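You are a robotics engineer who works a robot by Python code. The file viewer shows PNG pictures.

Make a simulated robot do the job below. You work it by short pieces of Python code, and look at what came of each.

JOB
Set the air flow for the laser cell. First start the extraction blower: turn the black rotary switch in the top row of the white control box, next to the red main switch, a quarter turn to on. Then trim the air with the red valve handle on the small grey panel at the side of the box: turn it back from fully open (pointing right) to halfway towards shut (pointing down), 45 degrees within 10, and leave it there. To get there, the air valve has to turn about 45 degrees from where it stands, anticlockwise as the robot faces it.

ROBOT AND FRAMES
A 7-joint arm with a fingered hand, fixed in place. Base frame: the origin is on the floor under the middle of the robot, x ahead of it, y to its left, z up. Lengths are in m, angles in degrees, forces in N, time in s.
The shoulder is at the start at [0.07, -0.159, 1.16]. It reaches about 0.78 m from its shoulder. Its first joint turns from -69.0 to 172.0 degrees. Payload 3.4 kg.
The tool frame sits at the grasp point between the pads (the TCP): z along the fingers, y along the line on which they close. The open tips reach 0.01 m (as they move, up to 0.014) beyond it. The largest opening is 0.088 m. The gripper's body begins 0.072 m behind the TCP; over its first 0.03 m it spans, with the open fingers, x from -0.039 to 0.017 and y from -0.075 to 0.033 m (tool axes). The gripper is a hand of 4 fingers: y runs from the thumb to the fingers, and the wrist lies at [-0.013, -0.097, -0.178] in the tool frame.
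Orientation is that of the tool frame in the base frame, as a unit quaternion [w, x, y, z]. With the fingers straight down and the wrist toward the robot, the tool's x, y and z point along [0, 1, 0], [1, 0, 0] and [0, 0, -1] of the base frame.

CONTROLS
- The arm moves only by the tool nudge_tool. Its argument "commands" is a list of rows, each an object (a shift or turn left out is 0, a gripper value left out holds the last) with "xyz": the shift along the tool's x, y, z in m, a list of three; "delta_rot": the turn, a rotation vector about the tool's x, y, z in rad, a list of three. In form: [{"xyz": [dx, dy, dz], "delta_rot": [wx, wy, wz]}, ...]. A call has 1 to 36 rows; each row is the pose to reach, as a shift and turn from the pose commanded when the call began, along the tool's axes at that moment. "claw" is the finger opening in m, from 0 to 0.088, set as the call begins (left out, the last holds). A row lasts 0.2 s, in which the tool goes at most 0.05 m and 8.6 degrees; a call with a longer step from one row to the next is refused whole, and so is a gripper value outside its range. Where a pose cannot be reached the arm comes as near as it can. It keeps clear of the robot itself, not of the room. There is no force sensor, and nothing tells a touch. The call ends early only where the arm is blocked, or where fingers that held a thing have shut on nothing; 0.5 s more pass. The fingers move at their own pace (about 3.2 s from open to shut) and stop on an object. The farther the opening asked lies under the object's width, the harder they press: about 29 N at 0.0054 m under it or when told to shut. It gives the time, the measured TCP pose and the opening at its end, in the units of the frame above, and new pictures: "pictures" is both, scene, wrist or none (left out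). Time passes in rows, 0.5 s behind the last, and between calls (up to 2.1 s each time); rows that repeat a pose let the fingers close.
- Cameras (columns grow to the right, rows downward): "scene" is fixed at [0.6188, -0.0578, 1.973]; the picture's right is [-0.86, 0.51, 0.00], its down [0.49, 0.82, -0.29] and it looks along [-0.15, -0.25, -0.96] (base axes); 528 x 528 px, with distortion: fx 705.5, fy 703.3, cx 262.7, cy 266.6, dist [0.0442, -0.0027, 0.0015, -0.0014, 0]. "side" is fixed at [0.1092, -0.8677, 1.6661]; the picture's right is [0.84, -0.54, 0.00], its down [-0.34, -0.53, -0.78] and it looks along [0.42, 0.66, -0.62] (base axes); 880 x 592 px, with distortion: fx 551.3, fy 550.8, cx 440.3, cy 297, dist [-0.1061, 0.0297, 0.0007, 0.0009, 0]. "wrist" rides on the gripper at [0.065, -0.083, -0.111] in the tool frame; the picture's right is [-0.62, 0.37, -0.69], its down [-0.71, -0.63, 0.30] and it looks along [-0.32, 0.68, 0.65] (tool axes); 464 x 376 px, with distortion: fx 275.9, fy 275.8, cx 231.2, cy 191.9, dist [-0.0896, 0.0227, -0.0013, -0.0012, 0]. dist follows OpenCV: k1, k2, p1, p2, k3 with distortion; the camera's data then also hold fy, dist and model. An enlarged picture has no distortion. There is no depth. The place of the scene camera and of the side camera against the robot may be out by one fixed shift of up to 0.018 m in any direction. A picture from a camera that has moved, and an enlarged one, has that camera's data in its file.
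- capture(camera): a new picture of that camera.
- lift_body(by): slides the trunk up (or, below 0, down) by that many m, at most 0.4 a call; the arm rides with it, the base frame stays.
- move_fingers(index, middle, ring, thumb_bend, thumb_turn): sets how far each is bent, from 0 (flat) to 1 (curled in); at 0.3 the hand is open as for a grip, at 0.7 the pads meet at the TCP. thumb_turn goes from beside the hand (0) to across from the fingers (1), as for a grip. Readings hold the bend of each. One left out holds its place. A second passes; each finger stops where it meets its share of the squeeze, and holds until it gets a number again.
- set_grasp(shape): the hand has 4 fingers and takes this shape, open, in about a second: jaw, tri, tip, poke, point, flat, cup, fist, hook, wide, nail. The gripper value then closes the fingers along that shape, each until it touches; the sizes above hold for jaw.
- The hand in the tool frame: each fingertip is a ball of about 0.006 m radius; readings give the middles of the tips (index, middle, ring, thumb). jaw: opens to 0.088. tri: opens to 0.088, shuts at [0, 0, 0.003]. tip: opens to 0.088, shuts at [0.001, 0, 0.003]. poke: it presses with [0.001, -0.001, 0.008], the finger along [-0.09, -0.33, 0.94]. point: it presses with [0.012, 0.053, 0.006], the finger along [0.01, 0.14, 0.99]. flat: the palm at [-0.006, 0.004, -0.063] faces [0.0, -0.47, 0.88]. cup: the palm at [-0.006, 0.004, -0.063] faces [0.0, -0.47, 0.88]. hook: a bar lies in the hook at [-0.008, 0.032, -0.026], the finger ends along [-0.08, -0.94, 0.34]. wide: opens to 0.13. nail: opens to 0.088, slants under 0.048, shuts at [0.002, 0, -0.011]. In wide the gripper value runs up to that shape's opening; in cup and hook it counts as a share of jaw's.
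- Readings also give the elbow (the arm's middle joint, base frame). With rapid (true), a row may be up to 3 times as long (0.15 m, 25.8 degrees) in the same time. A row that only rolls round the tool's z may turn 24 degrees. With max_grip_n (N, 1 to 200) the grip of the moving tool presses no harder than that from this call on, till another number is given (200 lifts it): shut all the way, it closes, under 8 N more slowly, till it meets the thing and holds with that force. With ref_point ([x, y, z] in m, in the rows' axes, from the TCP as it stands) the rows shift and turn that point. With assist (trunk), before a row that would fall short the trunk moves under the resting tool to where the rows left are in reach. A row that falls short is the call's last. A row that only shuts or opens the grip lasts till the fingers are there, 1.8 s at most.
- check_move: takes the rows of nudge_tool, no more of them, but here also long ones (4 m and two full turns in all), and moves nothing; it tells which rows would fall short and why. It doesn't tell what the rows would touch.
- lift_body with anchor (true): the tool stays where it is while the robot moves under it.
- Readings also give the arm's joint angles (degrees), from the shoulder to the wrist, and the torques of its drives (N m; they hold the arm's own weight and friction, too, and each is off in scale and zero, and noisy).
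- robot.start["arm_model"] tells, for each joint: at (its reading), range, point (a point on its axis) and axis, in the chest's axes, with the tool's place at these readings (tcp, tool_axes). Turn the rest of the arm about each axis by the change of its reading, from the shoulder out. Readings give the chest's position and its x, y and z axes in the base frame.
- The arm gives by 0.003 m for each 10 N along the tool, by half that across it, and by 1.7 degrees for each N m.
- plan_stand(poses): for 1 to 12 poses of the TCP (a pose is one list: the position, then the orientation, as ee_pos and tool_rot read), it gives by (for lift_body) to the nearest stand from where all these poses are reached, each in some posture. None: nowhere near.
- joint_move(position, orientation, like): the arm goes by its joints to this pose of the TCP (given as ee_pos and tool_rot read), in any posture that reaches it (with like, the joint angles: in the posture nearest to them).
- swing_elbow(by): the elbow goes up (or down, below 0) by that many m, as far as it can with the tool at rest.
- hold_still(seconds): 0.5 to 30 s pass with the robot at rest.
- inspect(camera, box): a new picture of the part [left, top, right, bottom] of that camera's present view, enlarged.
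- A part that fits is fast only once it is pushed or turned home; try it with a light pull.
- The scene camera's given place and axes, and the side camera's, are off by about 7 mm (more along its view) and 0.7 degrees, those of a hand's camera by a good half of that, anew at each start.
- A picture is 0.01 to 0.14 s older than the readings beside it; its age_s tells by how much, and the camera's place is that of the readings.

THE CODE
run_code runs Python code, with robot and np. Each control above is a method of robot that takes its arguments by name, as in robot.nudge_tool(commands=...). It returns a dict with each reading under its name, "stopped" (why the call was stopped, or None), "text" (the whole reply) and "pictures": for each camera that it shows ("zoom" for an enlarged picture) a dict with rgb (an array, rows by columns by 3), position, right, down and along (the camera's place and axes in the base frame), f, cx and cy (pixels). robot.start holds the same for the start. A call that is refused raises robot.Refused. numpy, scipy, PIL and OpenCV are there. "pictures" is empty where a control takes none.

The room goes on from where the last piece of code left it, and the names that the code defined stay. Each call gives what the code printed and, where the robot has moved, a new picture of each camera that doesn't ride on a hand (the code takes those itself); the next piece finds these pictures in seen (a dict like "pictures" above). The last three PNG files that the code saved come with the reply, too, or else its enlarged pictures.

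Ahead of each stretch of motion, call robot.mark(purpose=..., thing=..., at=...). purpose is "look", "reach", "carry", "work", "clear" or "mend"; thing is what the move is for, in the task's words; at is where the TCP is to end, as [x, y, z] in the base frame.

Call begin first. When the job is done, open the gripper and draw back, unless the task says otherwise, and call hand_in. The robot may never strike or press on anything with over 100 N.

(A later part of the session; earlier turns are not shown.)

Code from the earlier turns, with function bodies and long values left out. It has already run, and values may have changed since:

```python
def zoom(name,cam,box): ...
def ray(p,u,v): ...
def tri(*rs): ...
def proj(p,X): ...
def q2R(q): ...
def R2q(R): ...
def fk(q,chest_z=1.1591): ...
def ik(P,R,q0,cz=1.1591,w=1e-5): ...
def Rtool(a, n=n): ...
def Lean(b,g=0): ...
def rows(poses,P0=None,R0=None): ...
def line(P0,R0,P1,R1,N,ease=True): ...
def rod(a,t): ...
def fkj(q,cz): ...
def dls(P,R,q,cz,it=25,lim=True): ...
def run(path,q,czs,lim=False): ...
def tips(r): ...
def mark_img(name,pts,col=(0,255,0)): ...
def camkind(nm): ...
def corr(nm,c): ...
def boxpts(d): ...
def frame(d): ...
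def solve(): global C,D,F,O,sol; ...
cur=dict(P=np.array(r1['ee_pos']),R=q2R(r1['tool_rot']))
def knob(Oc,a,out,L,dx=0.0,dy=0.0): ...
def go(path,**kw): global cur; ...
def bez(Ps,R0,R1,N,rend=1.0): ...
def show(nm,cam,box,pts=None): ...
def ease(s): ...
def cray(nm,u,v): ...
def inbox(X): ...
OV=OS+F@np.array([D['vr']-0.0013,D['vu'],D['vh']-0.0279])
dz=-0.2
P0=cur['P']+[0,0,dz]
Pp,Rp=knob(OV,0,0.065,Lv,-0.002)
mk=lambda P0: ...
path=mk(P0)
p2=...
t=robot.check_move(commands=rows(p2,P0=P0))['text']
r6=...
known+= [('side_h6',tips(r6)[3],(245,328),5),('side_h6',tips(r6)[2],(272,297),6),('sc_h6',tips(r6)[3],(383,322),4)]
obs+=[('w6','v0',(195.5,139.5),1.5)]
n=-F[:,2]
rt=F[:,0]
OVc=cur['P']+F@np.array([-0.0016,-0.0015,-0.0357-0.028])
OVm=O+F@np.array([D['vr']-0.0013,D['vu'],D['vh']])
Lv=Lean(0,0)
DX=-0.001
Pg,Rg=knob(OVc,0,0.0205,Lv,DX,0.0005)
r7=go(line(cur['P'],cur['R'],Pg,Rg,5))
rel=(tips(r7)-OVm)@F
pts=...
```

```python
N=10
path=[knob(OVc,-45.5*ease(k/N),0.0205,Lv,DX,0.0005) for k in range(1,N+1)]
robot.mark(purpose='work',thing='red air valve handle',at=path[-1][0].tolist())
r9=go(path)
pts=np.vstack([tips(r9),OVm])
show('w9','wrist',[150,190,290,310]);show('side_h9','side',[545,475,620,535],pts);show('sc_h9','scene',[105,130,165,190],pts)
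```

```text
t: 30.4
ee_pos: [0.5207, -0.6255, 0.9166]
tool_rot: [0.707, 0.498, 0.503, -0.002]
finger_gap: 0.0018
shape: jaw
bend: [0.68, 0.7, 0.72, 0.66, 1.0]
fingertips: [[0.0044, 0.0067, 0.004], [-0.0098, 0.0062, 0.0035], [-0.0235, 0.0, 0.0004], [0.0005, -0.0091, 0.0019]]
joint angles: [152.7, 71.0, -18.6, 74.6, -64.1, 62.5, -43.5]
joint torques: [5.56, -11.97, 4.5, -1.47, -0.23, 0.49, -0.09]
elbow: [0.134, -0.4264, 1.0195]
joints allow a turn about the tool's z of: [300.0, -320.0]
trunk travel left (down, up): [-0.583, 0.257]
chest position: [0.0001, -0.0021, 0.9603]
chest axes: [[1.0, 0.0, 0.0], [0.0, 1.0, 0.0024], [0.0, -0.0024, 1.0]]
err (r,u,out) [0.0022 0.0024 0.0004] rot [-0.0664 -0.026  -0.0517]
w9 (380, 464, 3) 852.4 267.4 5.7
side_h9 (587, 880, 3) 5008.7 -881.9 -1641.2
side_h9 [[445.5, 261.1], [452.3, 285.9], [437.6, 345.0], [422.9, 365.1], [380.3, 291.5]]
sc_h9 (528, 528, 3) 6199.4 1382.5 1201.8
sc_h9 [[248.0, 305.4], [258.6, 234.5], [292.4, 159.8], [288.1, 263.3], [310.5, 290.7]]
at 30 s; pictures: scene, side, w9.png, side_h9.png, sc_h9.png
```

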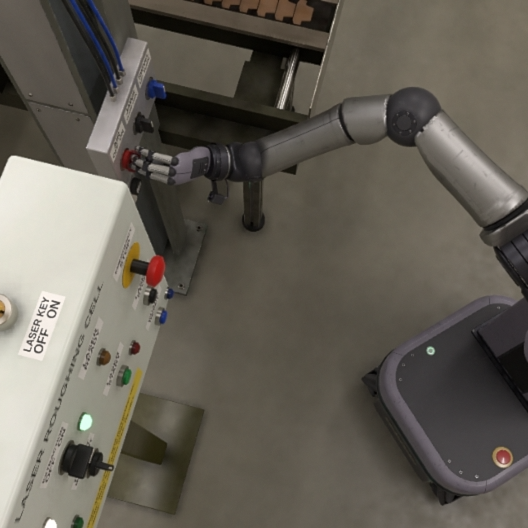

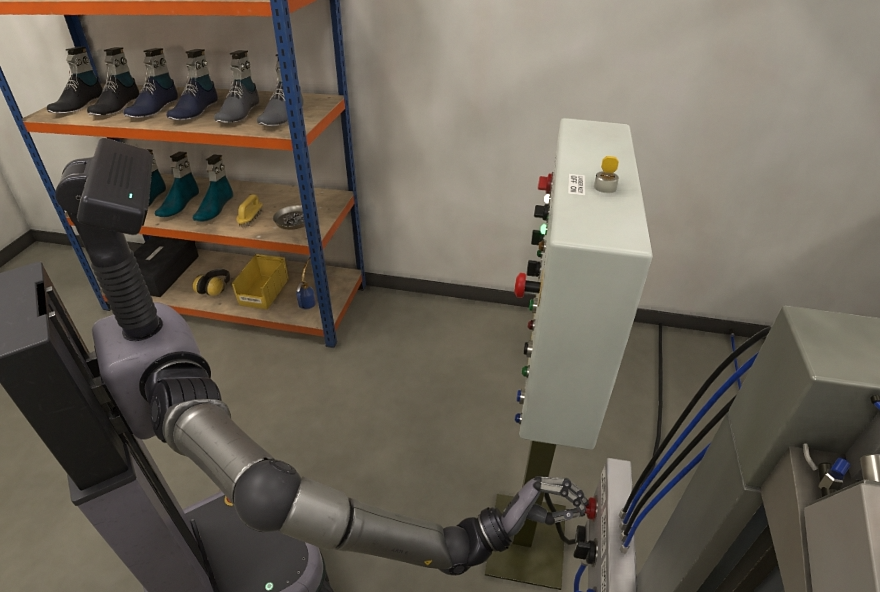

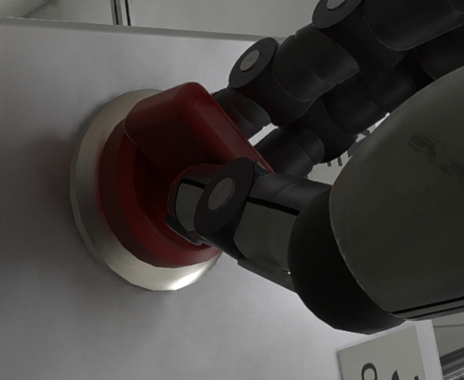

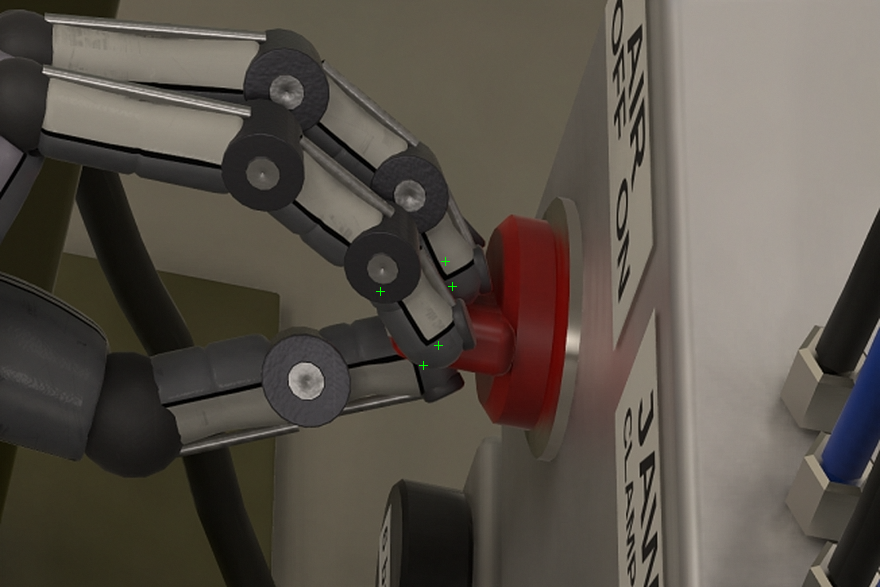

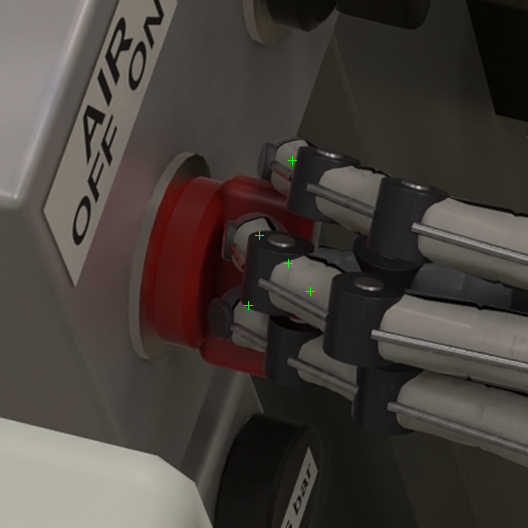

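```python
Pb=cur['P']-0.11*n
path=[(cur['P'],cur['R'])]*3+line(cur['P'],cur['R'],Pb,cur['R'],8)
print(robot.check_move(commands=rows(path))['text'])
robot.mark(purpose='clear',thing='red air valve handle',at=Pb.tolist())
r10=go(path,claw=0.06)
show('w10','wrist',[80,250,230,376]);show('side_v3','side',[560,480,620,540]);show('sc_v3','scene',[110,140,154,184])
```

```text
every row is in reach
fingertips at the last pose, as now bent (base frame): [[0.453, -0.545, 0.918], [0.445, -0.552, 0.927], [0.433, -0.559, 0.933], [0.442, -0.554, 0.909]]
t: 34.4
ee_pos: [0.444, -0.5482, 0.9144]
tool_rot: [0.707, 0.498, 0.502, -0.004]
finger_gap: 0.0592
shape: jaw
bend: [0.43, 0.43, 0.43, 0.43, 0.99]
fingertips: [[0.0053, 0.0355, 0.0027], [-0.0086, 0.036, 0.0041], [-0.0229, 0.0362, 0.0011], [-0.0003, -0.037, 0.0032]]
joint angles: [155.2, 46.2, -46.3, 107.3, -43.8, 93.0, -42.6]
joint torques: [6.41, -10.22, 1.51, -1.92, 0.1, 0.58, -0.03]
elbow: [0.1643, -0.377, 1.114]
joints allow a turn about the tool's z of: [100.0, -180.0]
trunk travel left (down, up): [-0.583, 0.257]
chest position: [0.0002, -0.0016, 0.9606]
chest axes: [[1.0, 0.0, -0.0002], [0.0, 1.0, 0.0019], [0.0002, -0.0019, 1.0]]
err (r,u,out) [ 0.0015  0.0002 -0.0007] rot [-0.0083 -0.245   0.0533]
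w10 (380, 464, 3) 760.9 454.8 -161.0
side_v3 (587, 880, 3) 5008.7 -952.3 -1689.7
sc_v3 (528, 528, 3) 8456.9 1825.4 1519.5
at 34 s; pictures: scene, side, w10.png, side_v3.png, sc_v3.png
```

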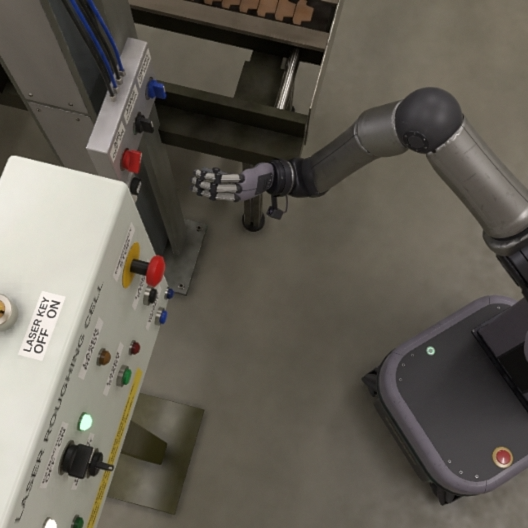

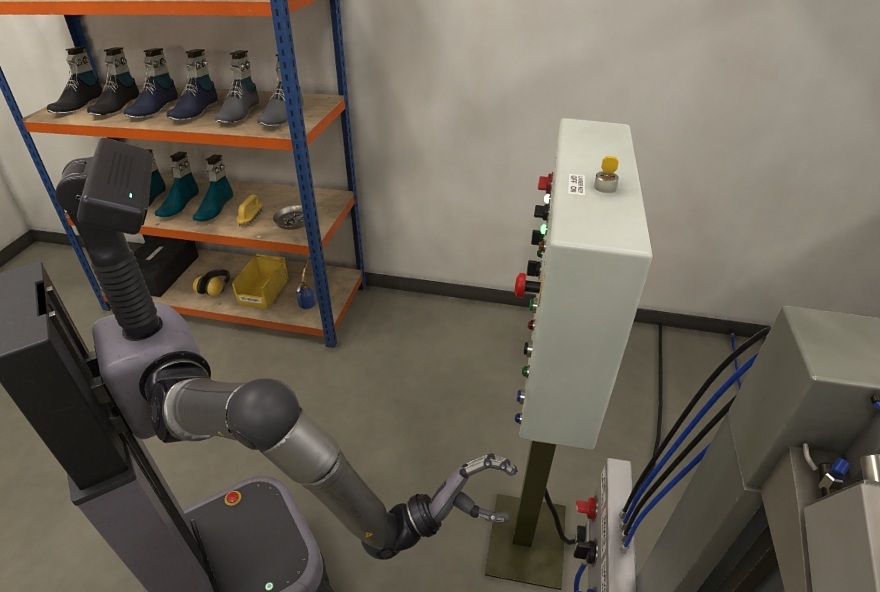

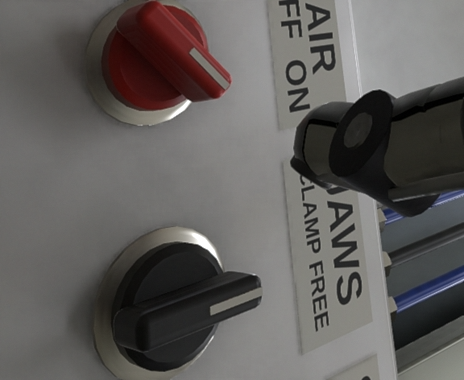

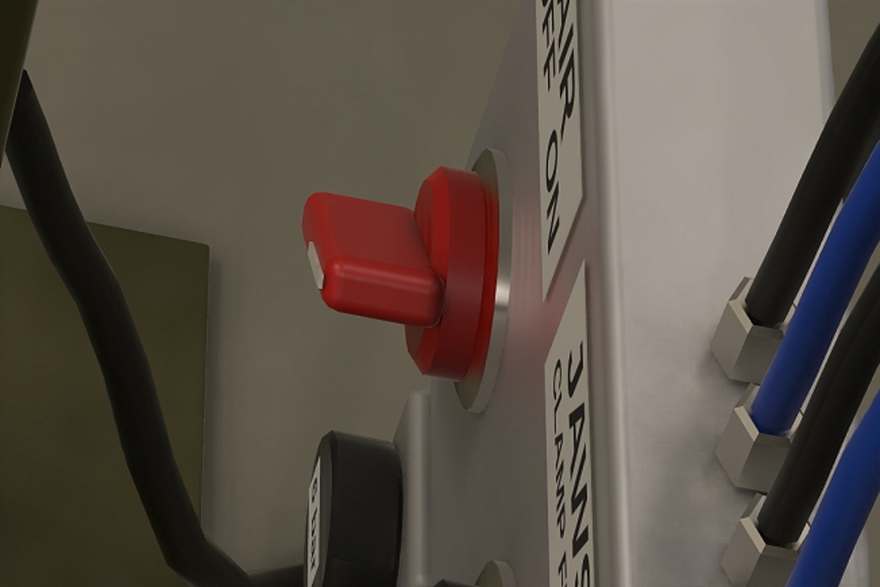

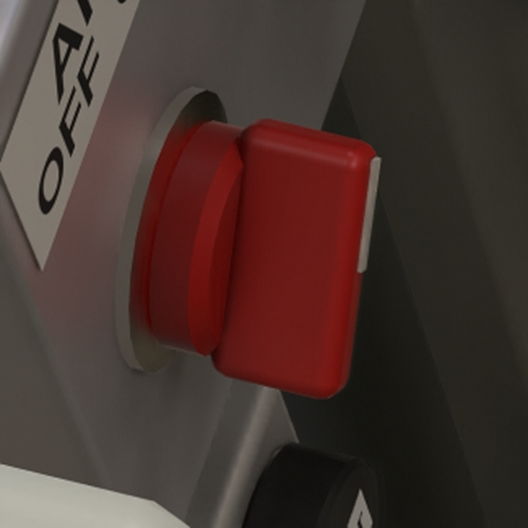

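```python
def onplane(nm,u,v,P0):
    o,d=cray(nm,u,v);X=o+d*((P0-o)@n)/(d@n);return F.T@(X-OVm)
def ang(nm,a,b,P0=None):
    P0=OVm if P0 is None else P0
    d=onplane(nm,*b,P0)-onplane(nm,*a,P0);return round(float(np.degrees(np.arctan2(d[1],d[0]))),1),round(float(np.linalg.norm(d)),4)
print('after',ang('w10',(191,50),(227,86)))
print('before',ang('w6b',(214,271),(246,303)))
print('label edge',ang('w10',(279,130),(302,354),OVm+0.028*n))
d=F.T@(tri(cray('sc_v3',377,158),cray('side_v3',321,284))[0]-tri(cray('sc_v3',362,271),cray('side_v3',310,246))[0]);print(np.degrees(np.arctan2(d[1],d[0])))
zoom('sc_end','scene',[20,400,148,528]);zoom('sc_vend','scene',[80,70,190,180])
```

```text
after (41.7, 0.0158)
before (-1.2, 0.0108)
label edge (0.4, 0.0694)
38.95485423550601
sc_end (528, 528, 3) 2927.2 998.7 -550.1
sc_vend (528, 528, 3) 3386.5 874.2 943.7
at 34 s; pictures: sc_end.png, sc_vend.png
```

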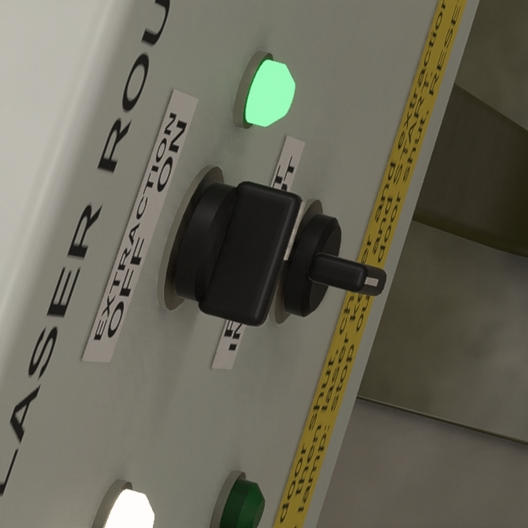

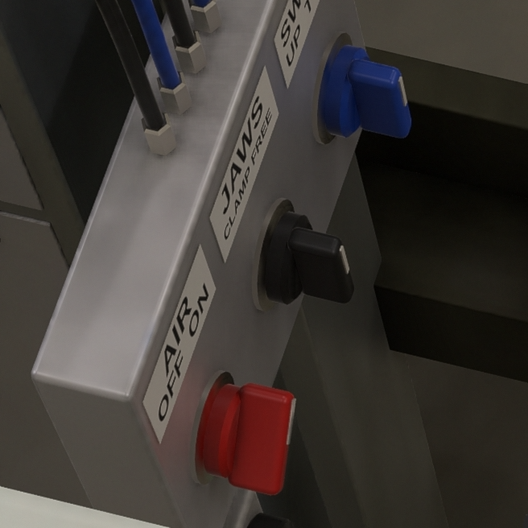

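Request:
hand_in()

```text
Handed in.
```

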